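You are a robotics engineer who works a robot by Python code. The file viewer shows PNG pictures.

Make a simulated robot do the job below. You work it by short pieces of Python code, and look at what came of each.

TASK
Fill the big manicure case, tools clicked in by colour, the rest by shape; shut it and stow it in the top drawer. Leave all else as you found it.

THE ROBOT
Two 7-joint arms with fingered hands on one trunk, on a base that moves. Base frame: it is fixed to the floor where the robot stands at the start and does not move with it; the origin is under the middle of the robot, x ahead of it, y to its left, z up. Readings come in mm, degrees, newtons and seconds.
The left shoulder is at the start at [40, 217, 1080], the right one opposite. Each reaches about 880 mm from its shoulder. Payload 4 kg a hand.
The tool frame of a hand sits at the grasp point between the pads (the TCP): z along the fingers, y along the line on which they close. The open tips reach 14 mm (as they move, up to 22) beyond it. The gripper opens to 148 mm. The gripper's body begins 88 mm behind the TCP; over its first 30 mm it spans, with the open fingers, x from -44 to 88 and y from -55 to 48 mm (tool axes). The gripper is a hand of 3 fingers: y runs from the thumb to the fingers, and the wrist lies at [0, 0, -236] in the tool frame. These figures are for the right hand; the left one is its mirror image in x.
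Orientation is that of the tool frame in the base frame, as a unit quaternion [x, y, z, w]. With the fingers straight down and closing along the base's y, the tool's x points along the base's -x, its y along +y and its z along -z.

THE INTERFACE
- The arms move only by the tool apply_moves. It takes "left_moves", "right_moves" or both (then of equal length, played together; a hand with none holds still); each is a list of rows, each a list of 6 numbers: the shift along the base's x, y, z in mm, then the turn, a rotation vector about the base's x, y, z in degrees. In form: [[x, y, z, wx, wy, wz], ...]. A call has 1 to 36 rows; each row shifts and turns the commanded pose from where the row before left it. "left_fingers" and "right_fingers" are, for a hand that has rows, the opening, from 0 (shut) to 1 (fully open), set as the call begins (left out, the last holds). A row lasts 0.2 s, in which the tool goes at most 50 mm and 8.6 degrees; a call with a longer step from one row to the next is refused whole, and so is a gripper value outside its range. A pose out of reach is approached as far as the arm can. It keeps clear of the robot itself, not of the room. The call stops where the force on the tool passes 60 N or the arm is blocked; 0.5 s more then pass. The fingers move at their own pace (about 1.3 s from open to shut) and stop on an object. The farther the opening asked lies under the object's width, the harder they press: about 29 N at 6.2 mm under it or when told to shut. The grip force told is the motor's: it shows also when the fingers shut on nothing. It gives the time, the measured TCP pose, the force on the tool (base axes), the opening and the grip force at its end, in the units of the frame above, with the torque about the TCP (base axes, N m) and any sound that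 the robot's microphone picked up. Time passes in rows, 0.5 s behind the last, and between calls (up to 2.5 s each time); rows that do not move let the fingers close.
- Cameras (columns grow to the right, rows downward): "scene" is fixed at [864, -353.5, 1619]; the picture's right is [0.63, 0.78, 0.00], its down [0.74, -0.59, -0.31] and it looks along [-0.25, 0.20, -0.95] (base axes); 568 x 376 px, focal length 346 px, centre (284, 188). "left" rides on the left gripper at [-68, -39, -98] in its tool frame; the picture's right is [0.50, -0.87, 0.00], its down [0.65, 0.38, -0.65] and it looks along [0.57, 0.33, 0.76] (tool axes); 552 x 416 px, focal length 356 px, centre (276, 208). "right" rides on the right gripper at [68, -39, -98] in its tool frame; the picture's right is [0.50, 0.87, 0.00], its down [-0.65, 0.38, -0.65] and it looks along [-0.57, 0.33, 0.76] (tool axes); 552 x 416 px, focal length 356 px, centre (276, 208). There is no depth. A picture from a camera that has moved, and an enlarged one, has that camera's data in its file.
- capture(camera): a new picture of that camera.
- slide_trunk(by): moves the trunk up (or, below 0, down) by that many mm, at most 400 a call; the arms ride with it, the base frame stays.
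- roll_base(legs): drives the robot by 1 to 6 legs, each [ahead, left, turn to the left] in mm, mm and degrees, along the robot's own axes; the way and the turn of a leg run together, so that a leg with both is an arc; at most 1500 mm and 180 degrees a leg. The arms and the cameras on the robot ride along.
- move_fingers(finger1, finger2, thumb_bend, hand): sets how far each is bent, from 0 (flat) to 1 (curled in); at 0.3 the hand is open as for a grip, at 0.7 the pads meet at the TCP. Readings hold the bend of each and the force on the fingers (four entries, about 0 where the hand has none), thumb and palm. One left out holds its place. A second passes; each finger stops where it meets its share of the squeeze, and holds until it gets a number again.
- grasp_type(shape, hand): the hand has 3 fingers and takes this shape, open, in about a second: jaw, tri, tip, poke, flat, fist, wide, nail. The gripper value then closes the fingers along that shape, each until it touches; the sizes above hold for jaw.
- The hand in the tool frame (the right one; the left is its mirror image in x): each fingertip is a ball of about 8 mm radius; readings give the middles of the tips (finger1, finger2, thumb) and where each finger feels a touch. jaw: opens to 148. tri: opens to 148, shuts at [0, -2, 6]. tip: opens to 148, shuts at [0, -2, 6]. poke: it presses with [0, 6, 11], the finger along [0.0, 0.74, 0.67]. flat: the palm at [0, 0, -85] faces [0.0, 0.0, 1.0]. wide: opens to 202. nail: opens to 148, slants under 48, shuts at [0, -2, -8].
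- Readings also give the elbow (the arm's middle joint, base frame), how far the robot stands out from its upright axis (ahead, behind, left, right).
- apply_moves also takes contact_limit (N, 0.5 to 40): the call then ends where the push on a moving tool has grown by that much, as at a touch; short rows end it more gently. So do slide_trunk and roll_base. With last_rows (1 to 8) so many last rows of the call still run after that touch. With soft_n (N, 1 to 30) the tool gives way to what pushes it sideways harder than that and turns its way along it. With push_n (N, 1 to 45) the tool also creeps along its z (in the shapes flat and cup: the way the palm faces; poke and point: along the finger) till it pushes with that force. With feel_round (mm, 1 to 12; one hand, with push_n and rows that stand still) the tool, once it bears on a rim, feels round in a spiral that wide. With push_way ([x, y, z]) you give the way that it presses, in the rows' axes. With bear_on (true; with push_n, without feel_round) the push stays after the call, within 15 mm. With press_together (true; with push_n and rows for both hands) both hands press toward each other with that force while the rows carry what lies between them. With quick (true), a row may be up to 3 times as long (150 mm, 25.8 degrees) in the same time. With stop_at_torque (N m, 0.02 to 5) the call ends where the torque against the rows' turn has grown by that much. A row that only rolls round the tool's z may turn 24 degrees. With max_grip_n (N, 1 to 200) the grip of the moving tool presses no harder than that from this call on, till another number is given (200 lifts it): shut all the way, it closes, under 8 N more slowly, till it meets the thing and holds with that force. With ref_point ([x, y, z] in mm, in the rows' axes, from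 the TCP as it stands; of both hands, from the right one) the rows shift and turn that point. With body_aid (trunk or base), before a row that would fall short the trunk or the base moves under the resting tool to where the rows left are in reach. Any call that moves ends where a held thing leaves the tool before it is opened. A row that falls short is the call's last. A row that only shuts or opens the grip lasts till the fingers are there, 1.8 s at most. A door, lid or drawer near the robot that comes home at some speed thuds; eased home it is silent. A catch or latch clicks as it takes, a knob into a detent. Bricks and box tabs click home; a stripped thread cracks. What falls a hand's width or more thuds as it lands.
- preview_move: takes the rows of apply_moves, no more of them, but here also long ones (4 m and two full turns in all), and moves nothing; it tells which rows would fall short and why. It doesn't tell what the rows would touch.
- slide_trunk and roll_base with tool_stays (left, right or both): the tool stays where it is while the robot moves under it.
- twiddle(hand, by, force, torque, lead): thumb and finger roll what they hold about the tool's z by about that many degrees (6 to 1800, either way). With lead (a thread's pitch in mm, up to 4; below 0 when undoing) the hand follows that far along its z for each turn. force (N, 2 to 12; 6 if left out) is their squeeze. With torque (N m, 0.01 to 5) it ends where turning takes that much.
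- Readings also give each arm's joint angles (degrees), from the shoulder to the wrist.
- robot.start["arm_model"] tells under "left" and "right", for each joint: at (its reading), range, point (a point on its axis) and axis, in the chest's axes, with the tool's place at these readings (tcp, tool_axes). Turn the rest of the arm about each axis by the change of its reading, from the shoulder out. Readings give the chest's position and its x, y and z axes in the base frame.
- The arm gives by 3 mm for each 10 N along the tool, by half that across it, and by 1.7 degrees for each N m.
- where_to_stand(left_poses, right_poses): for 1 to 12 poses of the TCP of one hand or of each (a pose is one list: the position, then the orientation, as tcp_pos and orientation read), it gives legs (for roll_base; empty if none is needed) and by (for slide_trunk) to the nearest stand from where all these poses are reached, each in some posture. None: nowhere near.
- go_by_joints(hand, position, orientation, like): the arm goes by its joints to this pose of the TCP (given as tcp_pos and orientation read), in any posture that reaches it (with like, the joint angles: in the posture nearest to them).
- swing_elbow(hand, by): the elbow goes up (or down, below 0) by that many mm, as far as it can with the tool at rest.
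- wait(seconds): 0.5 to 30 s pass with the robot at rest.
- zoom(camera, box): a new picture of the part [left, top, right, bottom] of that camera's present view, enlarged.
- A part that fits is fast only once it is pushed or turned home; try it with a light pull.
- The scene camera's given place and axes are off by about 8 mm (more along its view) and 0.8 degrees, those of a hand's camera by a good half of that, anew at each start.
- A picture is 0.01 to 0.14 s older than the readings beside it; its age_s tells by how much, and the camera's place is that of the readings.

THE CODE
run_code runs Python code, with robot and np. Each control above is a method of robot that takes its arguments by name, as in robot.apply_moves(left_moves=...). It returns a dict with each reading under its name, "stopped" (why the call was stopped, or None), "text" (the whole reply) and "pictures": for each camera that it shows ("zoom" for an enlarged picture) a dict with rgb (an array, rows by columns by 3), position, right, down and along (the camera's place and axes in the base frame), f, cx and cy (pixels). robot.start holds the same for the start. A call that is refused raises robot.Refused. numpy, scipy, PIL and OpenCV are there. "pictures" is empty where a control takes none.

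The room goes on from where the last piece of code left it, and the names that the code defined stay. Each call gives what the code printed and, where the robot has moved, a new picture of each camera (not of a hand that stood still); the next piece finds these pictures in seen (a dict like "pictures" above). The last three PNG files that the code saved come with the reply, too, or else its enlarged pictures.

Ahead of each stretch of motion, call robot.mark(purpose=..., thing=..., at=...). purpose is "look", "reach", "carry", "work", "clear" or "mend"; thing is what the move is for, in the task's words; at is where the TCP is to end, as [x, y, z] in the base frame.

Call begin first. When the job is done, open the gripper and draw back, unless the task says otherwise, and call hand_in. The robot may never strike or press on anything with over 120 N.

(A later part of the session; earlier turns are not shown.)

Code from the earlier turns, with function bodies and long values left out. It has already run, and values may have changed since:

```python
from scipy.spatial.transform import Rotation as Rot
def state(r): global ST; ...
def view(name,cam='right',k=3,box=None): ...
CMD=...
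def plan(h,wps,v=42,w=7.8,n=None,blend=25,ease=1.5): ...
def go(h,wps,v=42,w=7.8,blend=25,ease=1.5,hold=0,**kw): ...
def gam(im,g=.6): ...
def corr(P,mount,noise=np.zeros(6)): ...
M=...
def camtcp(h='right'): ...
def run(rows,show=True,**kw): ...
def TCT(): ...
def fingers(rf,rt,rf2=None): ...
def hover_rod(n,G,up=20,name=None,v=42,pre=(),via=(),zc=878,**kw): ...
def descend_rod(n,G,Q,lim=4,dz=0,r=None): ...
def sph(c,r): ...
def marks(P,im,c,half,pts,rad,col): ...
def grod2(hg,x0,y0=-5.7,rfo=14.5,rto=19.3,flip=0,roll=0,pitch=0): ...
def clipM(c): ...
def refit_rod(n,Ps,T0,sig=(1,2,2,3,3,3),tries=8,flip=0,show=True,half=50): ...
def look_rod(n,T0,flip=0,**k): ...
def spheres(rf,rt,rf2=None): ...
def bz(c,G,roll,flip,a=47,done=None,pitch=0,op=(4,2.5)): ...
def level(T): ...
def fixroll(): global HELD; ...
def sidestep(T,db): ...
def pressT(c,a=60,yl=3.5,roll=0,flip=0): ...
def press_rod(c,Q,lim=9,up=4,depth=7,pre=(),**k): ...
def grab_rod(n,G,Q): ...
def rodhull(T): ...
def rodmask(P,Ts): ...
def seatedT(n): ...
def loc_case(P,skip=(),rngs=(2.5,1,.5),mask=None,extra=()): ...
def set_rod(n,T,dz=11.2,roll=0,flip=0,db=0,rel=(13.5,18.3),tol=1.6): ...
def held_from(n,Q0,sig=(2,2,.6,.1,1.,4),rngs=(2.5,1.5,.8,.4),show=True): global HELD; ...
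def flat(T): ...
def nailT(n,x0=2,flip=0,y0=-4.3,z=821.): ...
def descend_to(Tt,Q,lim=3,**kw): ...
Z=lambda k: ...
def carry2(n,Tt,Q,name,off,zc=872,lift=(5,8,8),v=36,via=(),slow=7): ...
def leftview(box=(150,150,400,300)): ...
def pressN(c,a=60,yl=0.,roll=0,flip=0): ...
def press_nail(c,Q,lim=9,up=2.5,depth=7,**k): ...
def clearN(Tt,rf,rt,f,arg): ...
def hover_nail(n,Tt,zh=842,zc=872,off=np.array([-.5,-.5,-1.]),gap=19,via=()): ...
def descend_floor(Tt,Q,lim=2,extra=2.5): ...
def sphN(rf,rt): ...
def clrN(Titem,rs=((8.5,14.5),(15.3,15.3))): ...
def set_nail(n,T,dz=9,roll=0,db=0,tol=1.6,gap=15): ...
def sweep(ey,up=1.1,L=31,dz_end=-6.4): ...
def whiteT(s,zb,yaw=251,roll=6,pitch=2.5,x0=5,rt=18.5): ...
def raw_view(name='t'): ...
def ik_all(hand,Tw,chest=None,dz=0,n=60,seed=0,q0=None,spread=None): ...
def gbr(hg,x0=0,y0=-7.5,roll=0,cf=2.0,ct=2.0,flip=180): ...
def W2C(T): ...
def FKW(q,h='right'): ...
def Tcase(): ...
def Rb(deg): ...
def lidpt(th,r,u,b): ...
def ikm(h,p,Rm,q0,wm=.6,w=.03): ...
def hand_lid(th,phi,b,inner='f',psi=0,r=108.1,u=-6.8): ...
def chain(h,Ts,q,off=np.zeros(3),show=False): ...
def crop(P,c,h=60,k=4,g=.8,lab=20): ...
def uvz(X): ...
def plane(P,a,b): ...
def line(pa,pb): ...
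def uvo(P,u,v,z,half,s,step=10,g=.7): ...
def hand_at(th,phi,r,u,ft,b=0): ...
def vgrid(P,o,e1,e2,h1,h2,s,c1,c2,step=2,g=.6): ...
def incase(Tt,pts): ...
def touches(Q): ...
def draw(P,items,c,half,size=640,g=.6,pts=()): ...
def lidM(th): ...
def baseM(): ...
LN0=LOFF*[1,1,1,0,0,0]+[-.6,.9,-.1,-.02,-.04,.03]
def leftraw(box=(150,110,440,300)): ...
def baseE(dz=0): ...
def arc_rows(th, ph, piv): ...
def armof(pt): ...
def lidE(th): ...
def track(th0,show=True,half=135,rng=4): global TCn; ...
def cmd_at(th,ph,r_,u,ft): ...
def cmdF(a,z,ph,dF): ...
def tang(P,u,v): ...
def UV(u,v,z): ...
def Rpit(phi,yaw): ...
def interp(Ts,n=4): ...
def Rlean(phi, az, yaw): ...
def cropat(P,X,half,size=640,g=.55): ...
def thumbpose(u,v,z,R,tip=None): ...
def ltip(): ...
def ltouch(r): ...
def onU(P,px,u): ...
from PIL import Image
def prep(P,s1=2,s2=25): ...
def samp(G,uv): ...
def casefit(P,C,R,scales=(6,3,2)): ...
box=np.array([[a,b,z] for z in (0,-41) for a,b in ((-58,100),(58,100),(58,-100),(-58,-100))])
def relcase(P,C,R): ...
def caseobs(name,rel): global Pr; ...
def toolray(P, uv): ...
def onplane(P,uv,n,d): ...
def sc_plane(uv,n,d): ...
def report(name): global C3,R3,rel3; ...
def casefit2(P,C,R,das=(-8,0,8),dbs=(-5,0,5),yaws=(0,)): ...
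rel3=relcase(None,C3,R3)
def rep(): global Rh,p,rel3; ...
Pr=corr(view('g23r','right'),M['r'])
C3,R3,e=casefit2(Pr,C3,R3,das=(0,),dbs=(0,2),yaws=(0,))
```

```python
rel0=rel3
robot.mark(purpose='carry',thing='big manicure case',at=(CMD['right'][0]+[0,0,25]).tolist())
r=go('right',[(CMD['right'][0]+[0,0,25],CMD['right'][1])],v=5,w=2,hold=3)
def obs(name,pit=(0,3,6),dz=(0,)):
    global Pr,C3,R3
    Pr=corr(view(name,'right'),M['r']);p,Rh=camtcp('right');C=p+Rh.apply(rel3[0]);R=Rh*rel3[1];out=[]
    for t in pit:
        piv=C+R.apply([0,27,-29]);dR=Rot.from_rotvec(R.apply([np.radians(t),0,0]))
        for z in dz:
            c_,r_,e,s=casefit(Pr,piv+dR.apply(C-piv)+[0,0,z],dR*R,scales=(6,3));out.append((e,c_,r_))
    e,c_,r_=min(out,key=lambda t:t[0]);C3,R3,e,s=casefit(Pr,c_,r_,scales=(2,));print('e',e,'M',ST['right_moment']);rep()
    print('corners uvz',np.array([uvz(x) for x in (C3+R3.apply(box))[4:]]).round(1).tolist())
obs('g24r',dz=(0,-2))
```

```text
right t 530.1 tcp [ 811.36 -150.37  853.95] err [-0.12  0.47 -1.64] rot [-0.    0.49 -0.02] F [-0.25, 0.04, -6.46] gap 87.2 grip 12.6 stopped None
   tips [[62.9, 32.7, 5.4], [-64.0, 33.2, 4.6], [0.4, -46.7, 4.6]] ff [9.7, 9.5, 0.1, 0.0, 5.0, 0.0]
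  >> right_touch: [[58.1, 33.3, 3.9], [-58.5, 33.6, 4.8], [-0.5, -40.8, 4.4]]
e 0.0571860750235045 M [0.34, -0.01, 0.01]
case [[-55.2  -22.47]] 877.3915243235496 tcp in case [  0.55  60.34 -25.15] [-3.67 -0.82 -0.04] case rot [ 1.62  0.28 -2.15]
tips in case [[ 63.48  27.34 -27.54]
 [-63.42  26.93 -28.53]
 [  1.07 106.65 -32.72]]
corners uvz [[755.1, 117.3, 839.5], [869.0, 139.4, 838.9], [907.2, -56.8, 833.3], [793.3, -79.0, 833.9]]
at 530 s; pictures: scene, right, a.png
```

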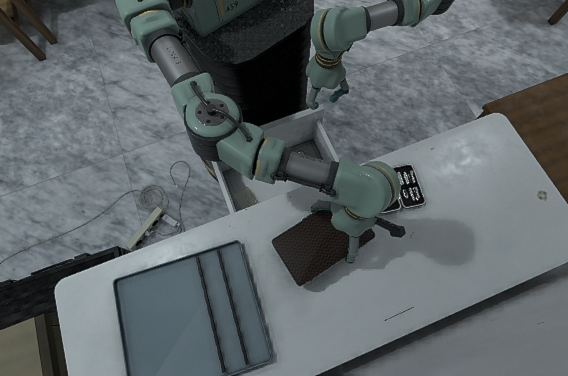

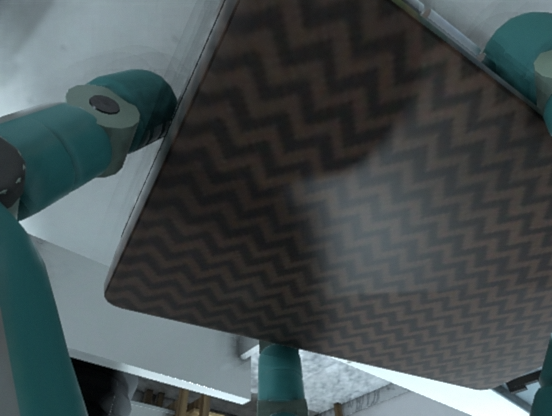

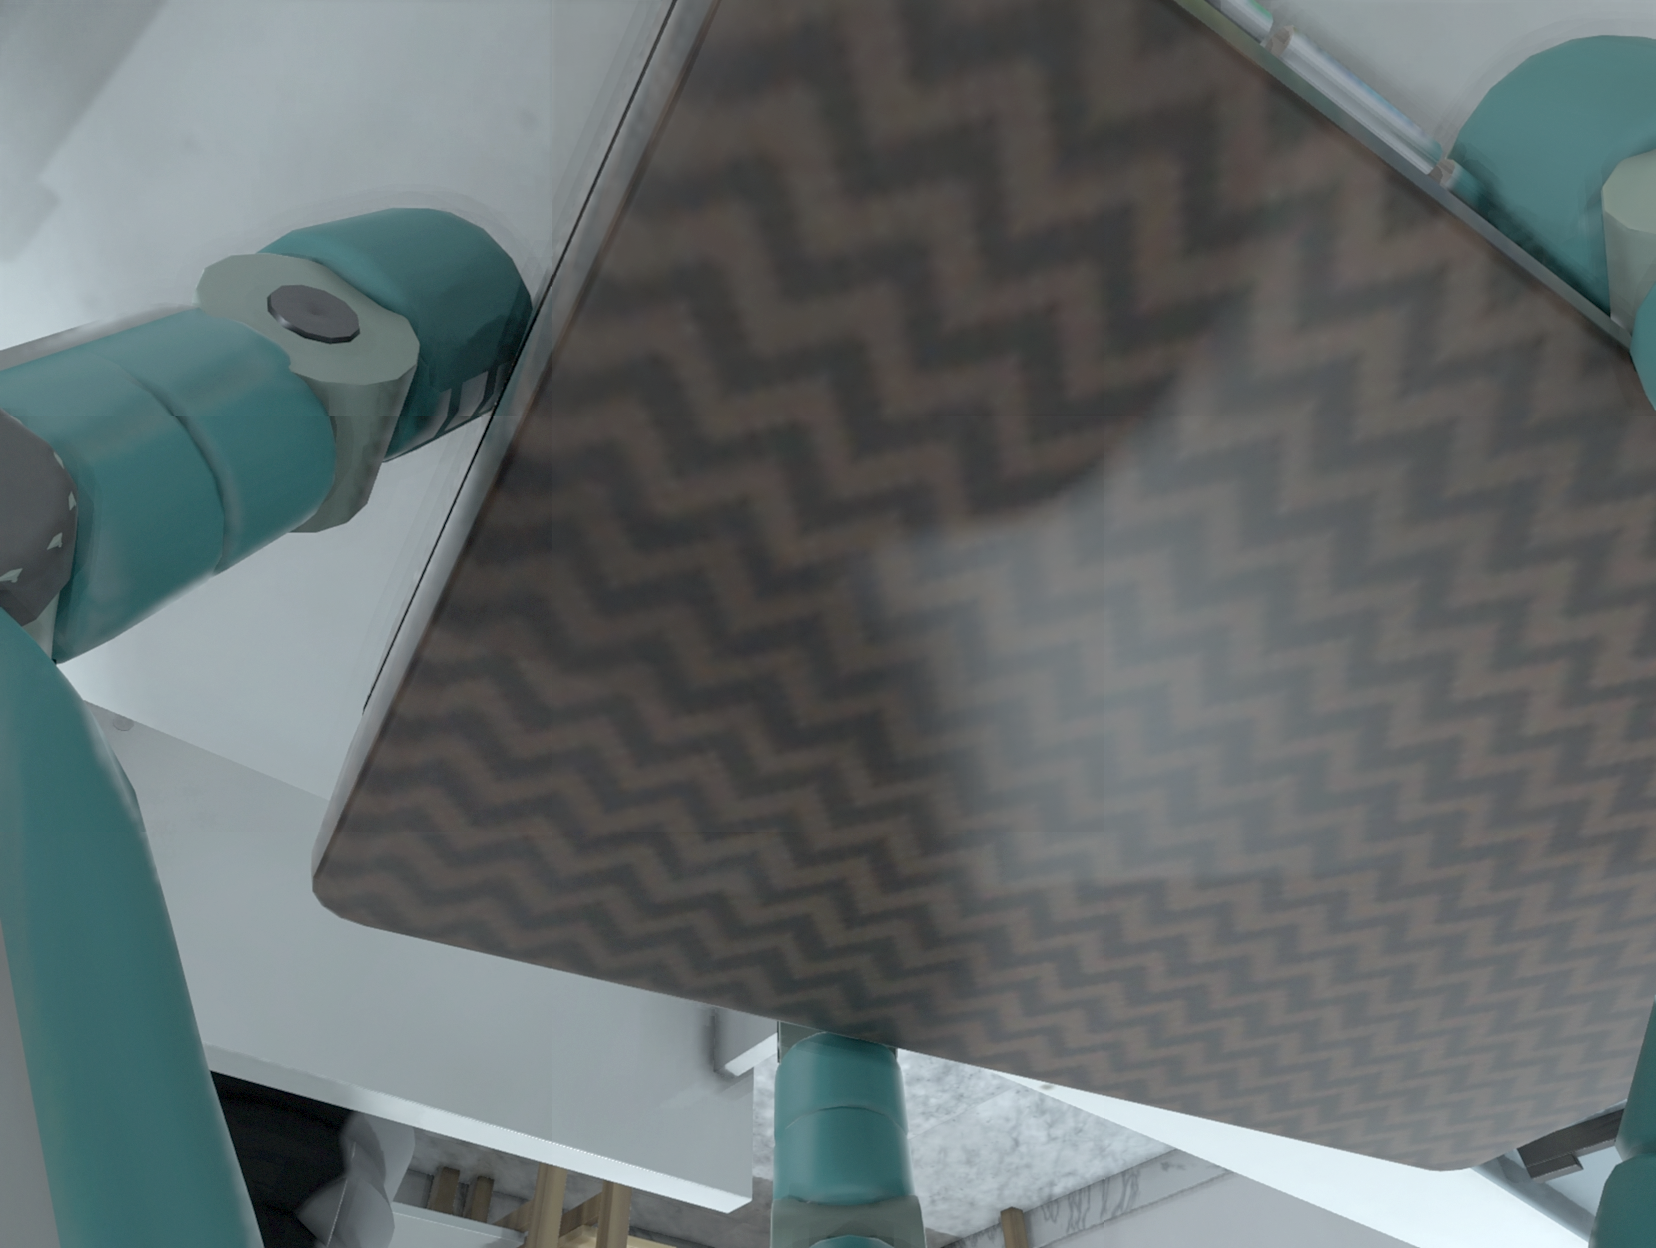

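```python
Rcab=Rot.from_euler('z',-16.7,degrees=True)
def casepose(u,v,z,tilt,dyaw):
    # top-face centre; dyaw=0: lengthwise, thumb end toward the robot
    return UV(u,v,z),Rot.from_euler('z',73.3+dyaw,degrees=True)*Rot.from_euler('x',tilt,degrees=True)
def tcp_for(C,R,rel):
    Rh=R*rel[1].inv();return C-Rh.apply(rel[0]),Rh
OB={'plate':([686,-700,792],[1150,700,813]),'rail':([712,-200,764],[735,240,792]),'front':([458,-165,590],[480,202,766]),
    'sideR':([479,-153,590],[830,-140,718]),'sideL':([479,177,590],[830,190,718]),'back':([810,-150,590],[830,190,718]),
    'floor':([479,-150,580],[830,190,603]),'remote':([511,81,603],[654,125,621]),'col':([300,-100,200],[422,120,850]),
    'lhand':([410,125,810],[530,255,1100]),'smallcase':([715,185,813],[850,345,828]),'tray':([690,-480,813],[1000,-140,828])}
def dbox(X,lo,hi):
    d=np.maximum(np.array(lo)-X,X-np.array(hi));return np.linalg.norm(np.maximum(d,0),axis=1)+np.minimum(d.max(1),0)
def dneedle(X):
    Rn=Rot.from_euler('z',10.5,degrees=True);Y=Rn.inv().apply(X-[626,-94,609]);return dbox(Y,[-67,-27.5,-6],[67,27.5,5.5])
g=lambda a,b,n:np.linspace(a,b,n)
CPTS=np.array([[a,b,z] for a in g(-58,60,9) for b in g(-100.5,100.5,21) for z in (0,-20,-41)]+[[-64,b,z] for b in(-16,0,16) for z in (-13,-20)])
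def fing(az,r):
    j=[(r,3.),(r+(4 if r>65 else 8.5),-21.),(70 if r>65 else 63,-48.),(38,-90.)];o=[]
    for (r0,z0),(r1,z1) in zip(j,j[1:]):
        for t in g(0,1,5): o.append([(r0+(r1-r0)*t)*np.cos(az),(r0+(r1-r0)*t)*np.sin(az),z0+(z1-z0)*t,10.])
    return o
def handS(rf=72.5,rt=46.7):
    return np.array(fing(np.radians(28),rf)+fing(np.radians(152),rf)+fing(-np.pi/2,rt)+[[0,0,-112,56],[0,0,-160,42],[0,0,-190,42],[0,0,-236,62],[76,-44,-102,24]])
def clear(p,Rh,rel=None,HS=None):
    HS=handS() if HS is None else HS
    Xh=Rcab.inv().apply(p+Rh.apply(HS[:,:3]));o={}
    Xc=Rcab.inv().apply(p+Rh.apply(rel[0])+(Rh*rel[1]).apply(CPTS)) if rel is not None else None
    for k in list(OB)+['needle']:
        f=(lambda X:dneedle(X)) if k=='needle' else (lambda X:dbox(X,*OB[k]))
        o[k+'/h']=(f(Xh)-HS[:,3]).min()
        if Xc is not None:o[k+'/c']=f(Xc).min()
    return o
def trace(rows,rel,p0=None,R0=None,HS=None,n=3):
    p,R=camtcp('right') if p0 is None else (p0.copy(),R0)
    for i,q in enumerate(rows):
        p=p+q[:3];R=Rot.from_rotvec(np.radians(q[3:]))*R
        o=clear(p,R,rel,HS);w=sorted(o.items(),key=lambda t:t[1])[:n]
        print(i,uvz(p).round(0),' '.join('%s %.0f'%t for t in w))
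# search the widest passage for each tilt
for tilt in (8,12,15,18):
    line=[]
    for z in range(850,660,-15):
        best=max(((min(clear(*tcp_for(*casepose(u,-15,z,tilt,0),rel3),rel3).values()),u) for u in range(560,700,3)))
        line.append('%d:%d(%.0f)'%(z,best[1],best[0]))
    print(tilt,' '.join(line))
Image.fromarray(gam(view('g24s','scene')['rgb'],.8)[::2,::2]).save('a.png')
```

```text
8 850:569(21) 835:569(18) 820:569(15) 805:575(11) 790:605(7) 775:608(5) 760:626(16) 745:641(29) 730:650(36) 715:650(35) 700:650(35) 685:659(24) 670:677(12)
12 850:569(23) 835:569(19) 820:569(19) 805:572(16) 790:602(9) 775:611(10) 760:626(22) 745:641(34) 730:644(35) 715:644(34) 700:644(33) 685:656(21) 670:674(6)
15 850:569(23) 835:566(20) 820:569(20) 805:572(21) 790:599(13) 775:617(15) 760:629(25) 745:641(36) 730:641(34) 715:641(32) 700:641(29) 685:656(16) 670:674(1)
18 850:566(23) 835:566(22) 820:569(22) 805:572(25) 790:599(18) 775:617(19) 760:632(29) 745:638(35) 730:638(32) 715:635(31) 700:641(25) 685:653(12) 670:671(-3)
at 530 s; pictures: a.png
```

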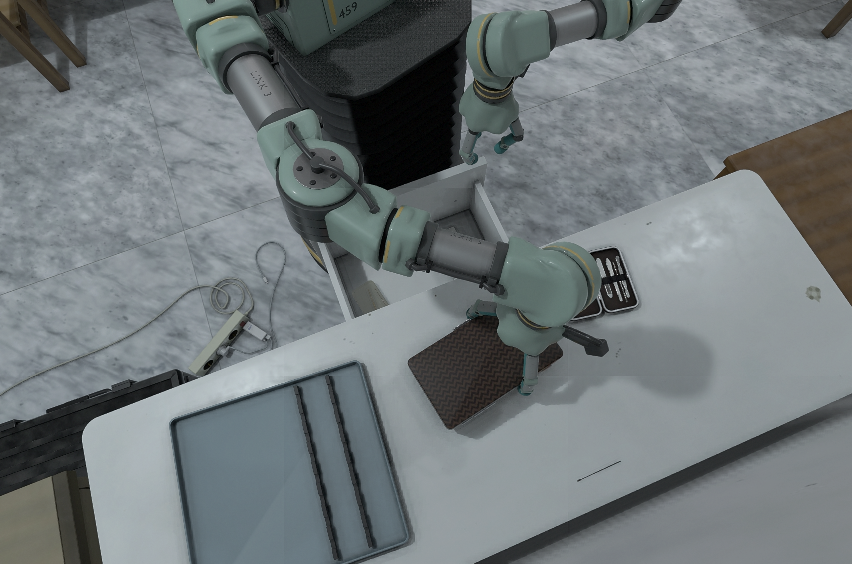

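```python
def cmd_for(c,rel=None,off=None):
    rel=rel3 if rel is None else rel
    p_,R_=tcp_for(*casepose(*c),rel)
    dp,dR=off
    return p_+dp,dR*R_
p,Rh=camtcp('right');OFF=(CMD['right'][0]-p,Rot.identity())
print(OFF[0],np.degrees((CMD['right'][1]*Rh.inv()).as_rotvec()))
WA=[(770,16,886,2,-58),(665,-4,892,4,-24),(585,-15,880,11,-4),(568,-15,850,16,0)]
WB=[(571,-15,808,16,0),(599,-15,790,16,0),(618,-15,774,16,0),(634,-12,755,14,0),(660,0,715,7,0),(688,15,680,1,0)]
rowsA=plan('right',[cmd_for(c,off=OFF) for c in WA],v=24,w=5,blend=30,ease=3)
trace(rowsA,rel3)
rowsAB=plan('right',[cmd_for(c,off=OFF) for c in WA+WB+[(690,17,644,0,0)]],v=30,w=7,blend=10)
print(len(rowsAB));pv=robot.preview_move(right_moves=rowsAB.tolist());print(pv['text'])
```

```text
[ 0.12 -0.47  1.64] [ 0.   -0.49  0.02]
0 [817.  88. 854.] plate/c 21 plate/h 27 smallcase/h 45
1 [808.  86. 855.] plate/c 21 plate/h 28 smallcase/c 47
2 [792.  82. 857.] plate/c 23 plate/h 29 smallcase/c 48
3 [773.  77. 859.] plate/c 25 plate/h 32 tray/c 48
4 [754.  72. 861.] plate/c 27 plate/h 34 tray/c 45
5 [735.  67. 863.] plate/c 28 plate/h 36 tray/c 42
6 [717.  60. 864.] plate/c 28 plate/h 37 tray/c 40
7 [698.  54. 865.] plate/c 29 tray/c 39 plate/h 40
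8 [680.  47. 867.] plate/c 29 tray/c 39 plate/h 41
9 [661.  41. 868.] plate/c 30 tray/c 39 plate/h 42
10 [643.  34. 869.] plate/c 30 tray/c 41 plate/h 43
11 [624.  27. 870.] plate/c 30 tray/c 43 plate/h 44
12 [605.  20. 870.] plate/c 28 lhand/h 45 tray/c 46
13 [585.  13. 870.] plate/c 24 lhand/h 26 rail/c 46
14 [565.   6. 869.] lhand/h 16 plate/c 19 rail/c 40
15 [545.  -1. 868.] plate/c 13 lhand/h 22 rail/c 35
16 [526.  -8. 866.] plate/c 7 lhand/h 31 rail/c 38
17 [512. -12. 855.] plate/c 17 col/h 35 lhand/h 37
18 [505. -14. 846.] plate/c 23 col/h 27 lhand/h 39
19 [503. -14. 842.] plate/c 23 col/h 24 col/c 38
23
every row is in reach
right fingertips at the last pose, as now bent (base frame): [[658.0, -114.0, 618.0], [621.0, -235.0, 617.0], [564.0, -151.0, 612.0]]
at 530 s; pictures: scene
```

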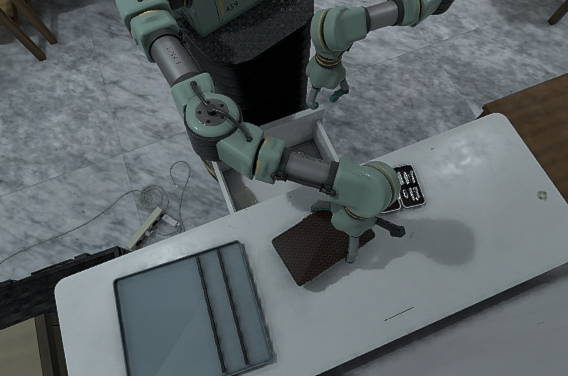

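```python
WA=[(770,8,886,2,-58),(665,-22,892,2,-24),(578,-22,888,6,-3),(568,-17,850,16,0)]
rowsA=plan('right',[cmd_for(c,off=OFF) for c in WA],v=24,w=5,blend=25,ease=3)
p_,R_=camtcp('right');mins={}
for q in rowsA:
    p_=p_+q[:3];R_=Rot.from_rotvec(np.radians(q[3:]))*R_
    for k,v_ in clear(p_,R_,rel3).items(): mins[k]=min(mins.get(k,1e9),v_)
w_=sorted(mins.items(),key=lambda t:t[1])[:5];print(w_,len(rowsA))
pv=robot.preview_move(right_moves=rowsA.tolist());print(pv['text'])
if w_[0][1]>17 and 'every row' in pv['text']:
    robot.mark(purpose='carry',thing='big manicure case',at=cmd_for(WA[-1],off=OFF)[0].tolist())
    r=run({'right':rowsA})
    obs('g25r',pit=(0,2))
    print(ST['right_joint angles'])
    Ps=view('g25s','scene');Pl=corr(view('g25l','left'),M['l'],LN0)
    Image.fromarray(gam(Ps['rgb'][100:900,450:1350],.7)).save('b.png')
    Image.fromarray(gam(Pl['rgb'],.7)).resize((1104,832)).save('c.png')
```

```text
[('plate/c', np.float64(16.91157873060658)), ('col/h', np.float64(24.480812818020738)), ('lhand/h', np.float64(24.940868531690008)), ('plate/h', np.float64(26.636040162441986)), ('tray/c', np.float64(28.090709377635132))] 21
every row is in reach
right fingertips at the last pose, as now bent (base frame): [[525.0, -110.0, 833.0], [488.0, -231.0, 831.0], [432.0, -147.0, 849.0]]
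at 530 s; pictures: scene
```

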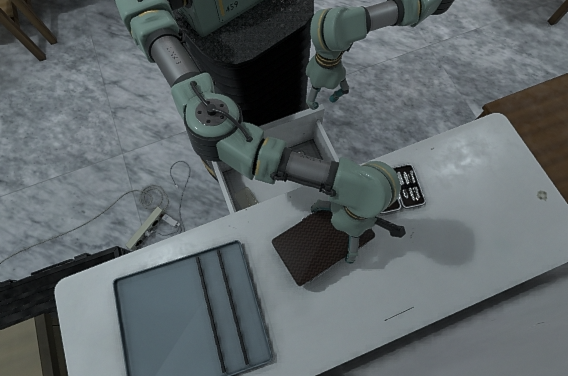

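```python
robot.mark(purpose='carry',thing='big manicure case',at=cmd_for(WA[-1],off=OFF)[0].tolist())
r=run({'right':rowsA})
obs('g25r',pit=(0,2))
print(ST['right_joint angles'])
Ps=view('g25s','scene');Pl=corr(view('g25l','left'),M['l'],LN0)
Image.fromarray(gam(Ps['rgb'][100:900,450:1350],.7)).save('b.png')
Image.fromarray(gam(Pl['rgb'],.7)).resize((1104,832)).save('c.png')
```

```text
right t 535.6 tcp [ 477.2  -160.05  842.99] err [-0.04  0.73 -1.1 ] rot [-0.15 -0.   -0.19] F [-0.4, -0.1, -6.3] gap 86.9 grip 11.8 stopped None
   tips [[62.9, 32.7, 5.4], [-64.0, 33.2, 4.6], [0.4, -46.7, 4.6]] ff [9.8, 9.4, 0.1, 0.0, 4.5, 0.0]
  >> right_touch: [[58.6, 32.8, 3.6], [-58.2, 33.1, 4.3], [-0.1, -40.9, 4.8]]
e 0.09866800845878584 M [0.12, 0.35, 0.01]
case [[-321.87   -8.56]] 849.4085660321997 tcp in case [  0.53  60.86 -24.99] [-4.45 -0.81 -0.1 ] case rot [14.07 11.29 76.11]
tips in case [[ 63.43  27.76 -26.95]
 [-63.47  27.48 -27.91]
 [  1.1  107.06 -33.19]]
corners uvz [[460.8, -74.6, 839.0], [461.1, 41.4, 838.8], [652.6, 40.8, 781.2], [652.4, -75.2, 781.5]]
[91.7, 44.3, -95.0, 132.3, -110.8, 99.5, -106.5]
at 536 s; pictures: scene, right, a.png, b.png, c.png
```

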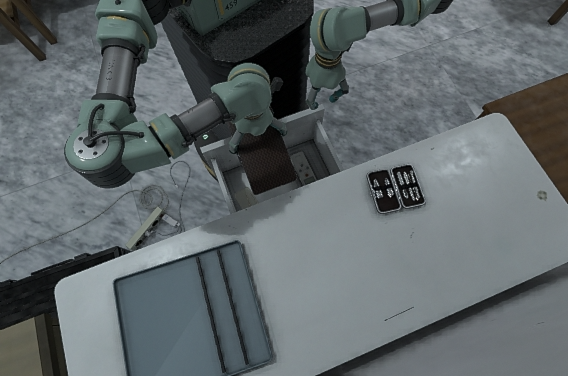

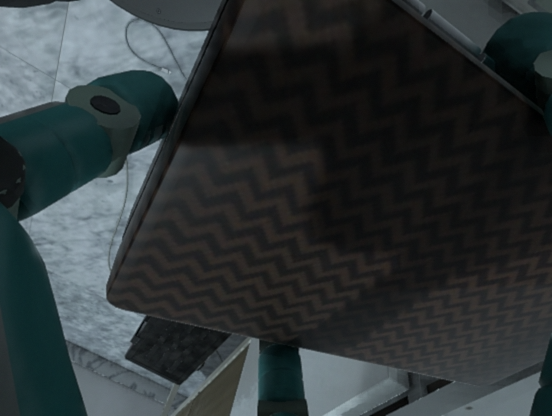

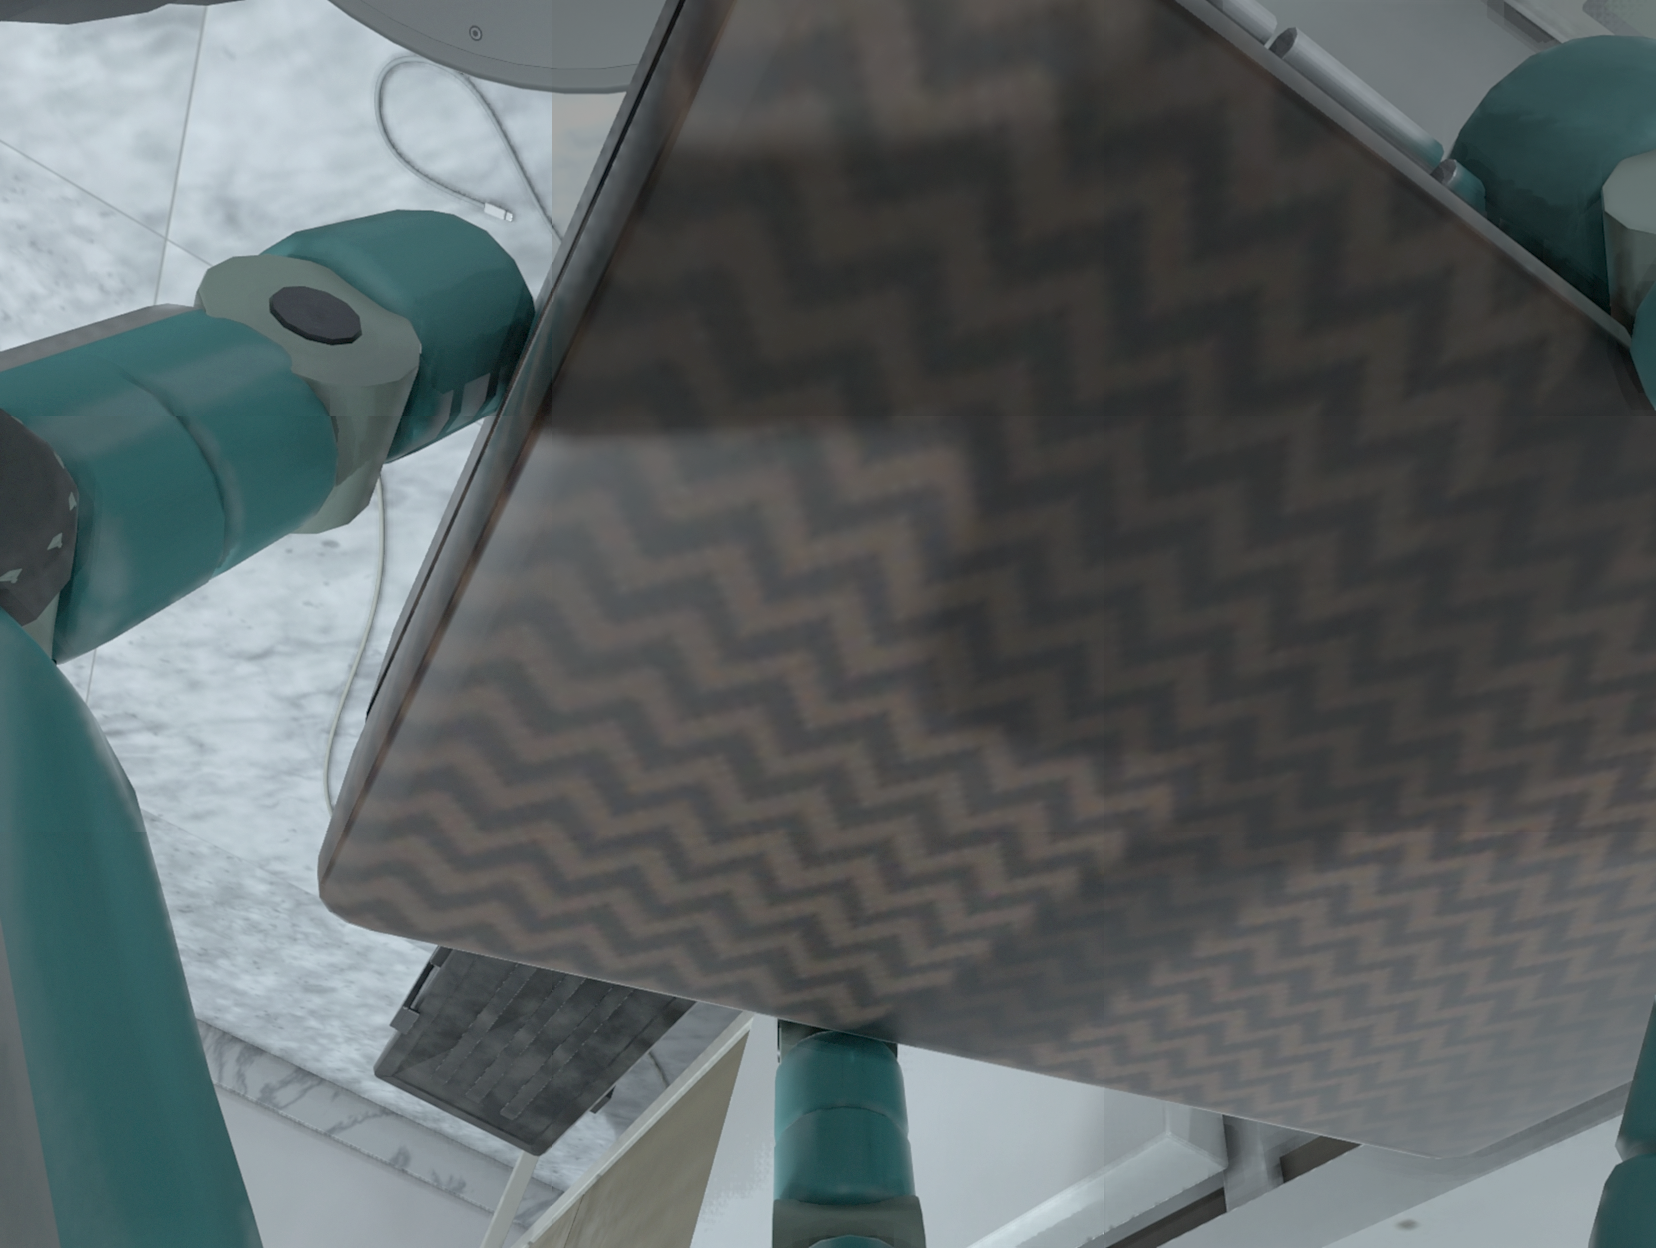

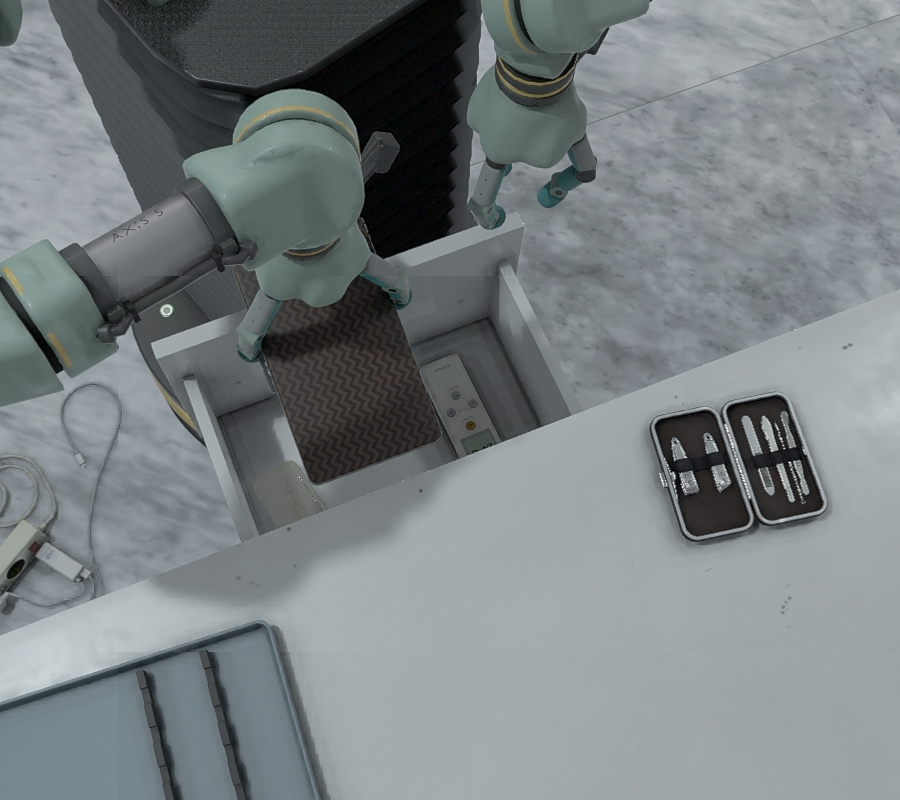

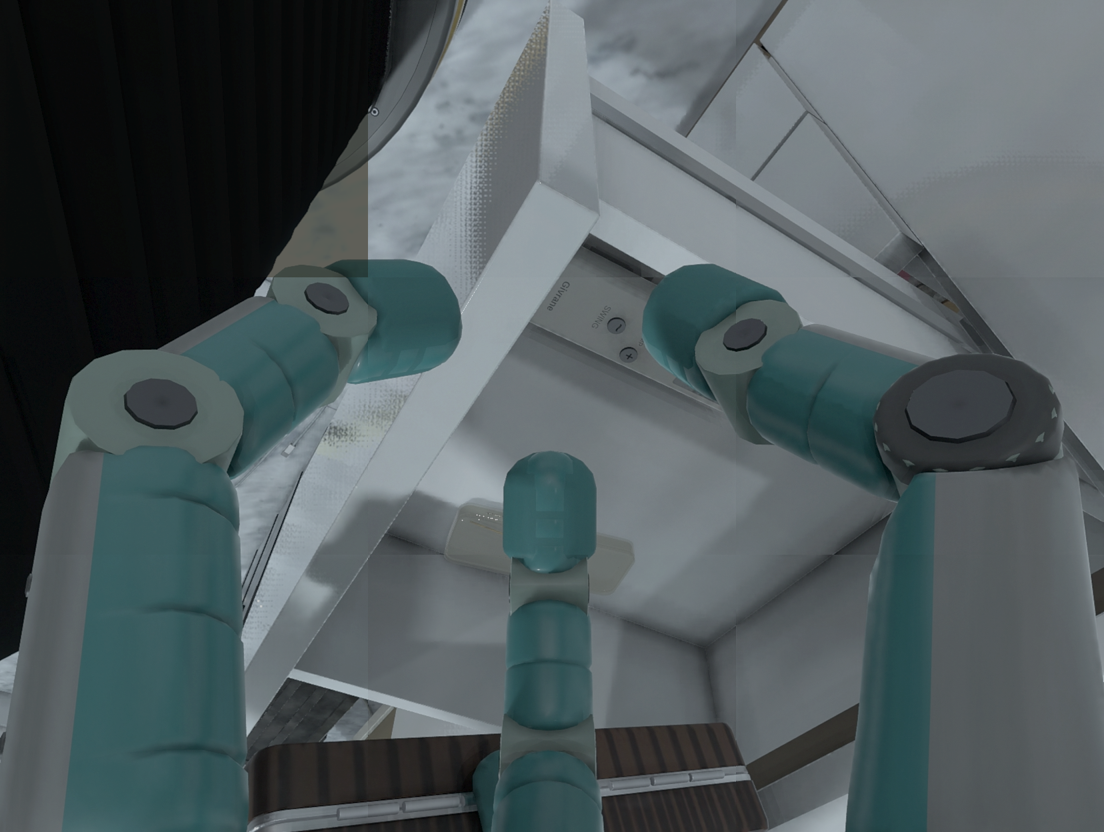

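```python
p,Rh=camtcp('right');OFF=(np.array([0.05,-0.6,1.3]),Rot.identity())
WB=[(570,-16,809,17,0),(598,-15,791,17,0),(618,-15,774,17,0),(634,-12,755,14,0),(660,0,718,7,0),(686,15,680,0.5,0)]
rowsB=plan('right',[cmd_for(c,off=OFF) for c in WB],v=13,w=3,blend=8,ease=2)
trace(rowsB,rel3)
print(robot.preview_move(right_moves=rowsB.tolist())['text'])
print(sorted(clear(*tcp_for(*casepose(690,17,644.5,0,0),rel3),rel3).items(),key=lambda t:t[1])[:8])
```

```text
0 [503. -16. 840.] plate/c 21 col/h 24 col/c 38
1 [504. -16. 831.] plate/c 21 col/h 24 col/c 39
2 [504. -16. 818.] plate/c 20 col/h 23 col/c 39
3 [505. -15. 806.] plate/c 21 col/h 23 front/c 30
4 [514. -15. 797.] plate/c 21 front/c 24 front/h 28
5 [524. -15. 791.] front/c 21 front/h 22 plate/c 24
6 [534. -14. 783.] front/h 16 rail/c 16 front/c 18
7 [544. -14. 776.] rail/c 13 front/h 14 front/c 22
8 [553. -14. 767.] front/h 18 rail/c 18 front/c 30
9 [560. -13. 757.] rail/c 22 front/h 23 front/c 38
10 [568. -11. 747.] rail/c 27 front/h 28 lhand/h 39
11 [574.  -9. 737.] rail/c 31 front/h 32 lhand/h 37
12 [580.  -6. 727.] front/h 35 lhand/h 35 rail/c 37
13 [587.  -4. 717.] lhand/h 34 plate/h 35 front/h 38
14 [593.  -1. 706.] plate/h 30 lhand/h 33 front/h 43
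15 [599.   2. 696.] plate/h 27 lhand/h 33 back/c 47
16 [606.   6. 686.] plate/h 23 lhand/h 35 back/c 41
17 [612.   9. 676.] plate/h 20 back/c 35 remote/c 39
18 [619.  12. 666.] plate/h 18 back/c 29 remote/c 29
19 [623.  15. 658.] plate/h 17 remote/c 22 back/c 25
20 [625.  16. 656.] plate/h 17 remote/c 19 back/c 23
every row is in reach
right fingertips at the last pose, as now bent (base frame): [[653.0, -115.0, 655.0], [616.0, -237.0, 653.0], [558.0, -152.0, 648.0]]
[('remote/h', np.float64(-0.6170894803808551)), ('floor/h', np.float64(-0.10431556065634595)), ('floor/c', np.float64(0.4999999999998863)), ('needle/h', np.float64(2.964320116766718)), ('remote/c', np.float64(3.9999999999999716)), ('needle/c', np.float64(13.03425052933673)), ('back/c', np.float64(19.500000000000114)), ('plate/h', np.float64(23.99734498636201))]
at 536 s; pictures: scene
```

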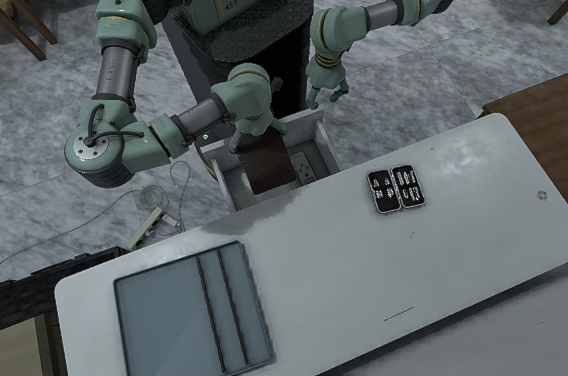

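```python
WB=[(570,-16,809,17.5,0),(597,-15,791,18,0),(617,-15,773,18,0),(634,-12,754,14,0),(660,0,718,7,0),(688,15,680,1,0)]
rowsB=plan('right',[cmd_for(c,off=OFF) for c in WB],v=13,w=3,blend=8,ease=2)
robot.mark(purpose='carry',thing='big manicure case',at=cmd_for(WB[-1],off=OFF)[0].tolist())
r=run({'right':rowsB})
obs('g26r',pit=(0,2))
print(ST['right_joint angles'])
Ps=view('g26s','scene');Pl=corr(view('g26l','left'),M['l'],LN0)
Image.fromarray(gam(Ps['rgb'][200:800,550:1200],.7)).resize((1083,1000)).save('b.png')
Image.fromarray(gam(Pl['rgb'],.7)).save('c.png')
```

```text
right t 540.3 tcp [ 604.46 -164.11  656.38] err [-0.34  1.71 -1.  ] rot [-0.08 -0.   -0.32] F [0.2, -0.4, -6.4] gap 86.6 grip 11.8 stopped None
   tips [[62.9, 32.7, 5.4], [-64.0, 33.2, 4.6], [0.4, -46.7, 4.6]] ff [9.7, 9.5, 0.1, 0.0, 4.8, 0.0]
  >> right_touch: [[58.2, 33.0, 4.1], [-57.7, 32.8, 3.8], [0.1, -41.4, 5.3]]
e 0.09279195983099696 M [0.07, 0.36, -0.01]
case [[-198.36   -3.48]] 679.5289378811316 tcp in case [  0.57  60.93 -25.07] [-5.26 -0.83 -0.13] case rot [ 1.45  1.28 76.56]
tips in case [[ 63.44  27.77 -26.53]
 [-63.46  27.56 -27.53]
 [  1.18 107.01 -33.92]]
corners uvz [[586.3, -41.9, 641.8], [586.8, 74.1, 641.6], [786.7, 73.1, 635.3], [786.2, -42.9, 635.5]]
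[75.3, 35.5, -106.9, 106.8, -137.6, 82.2, -108.3]
at 540 s; pictures: scene, right, a.png, b.png, c.png
```

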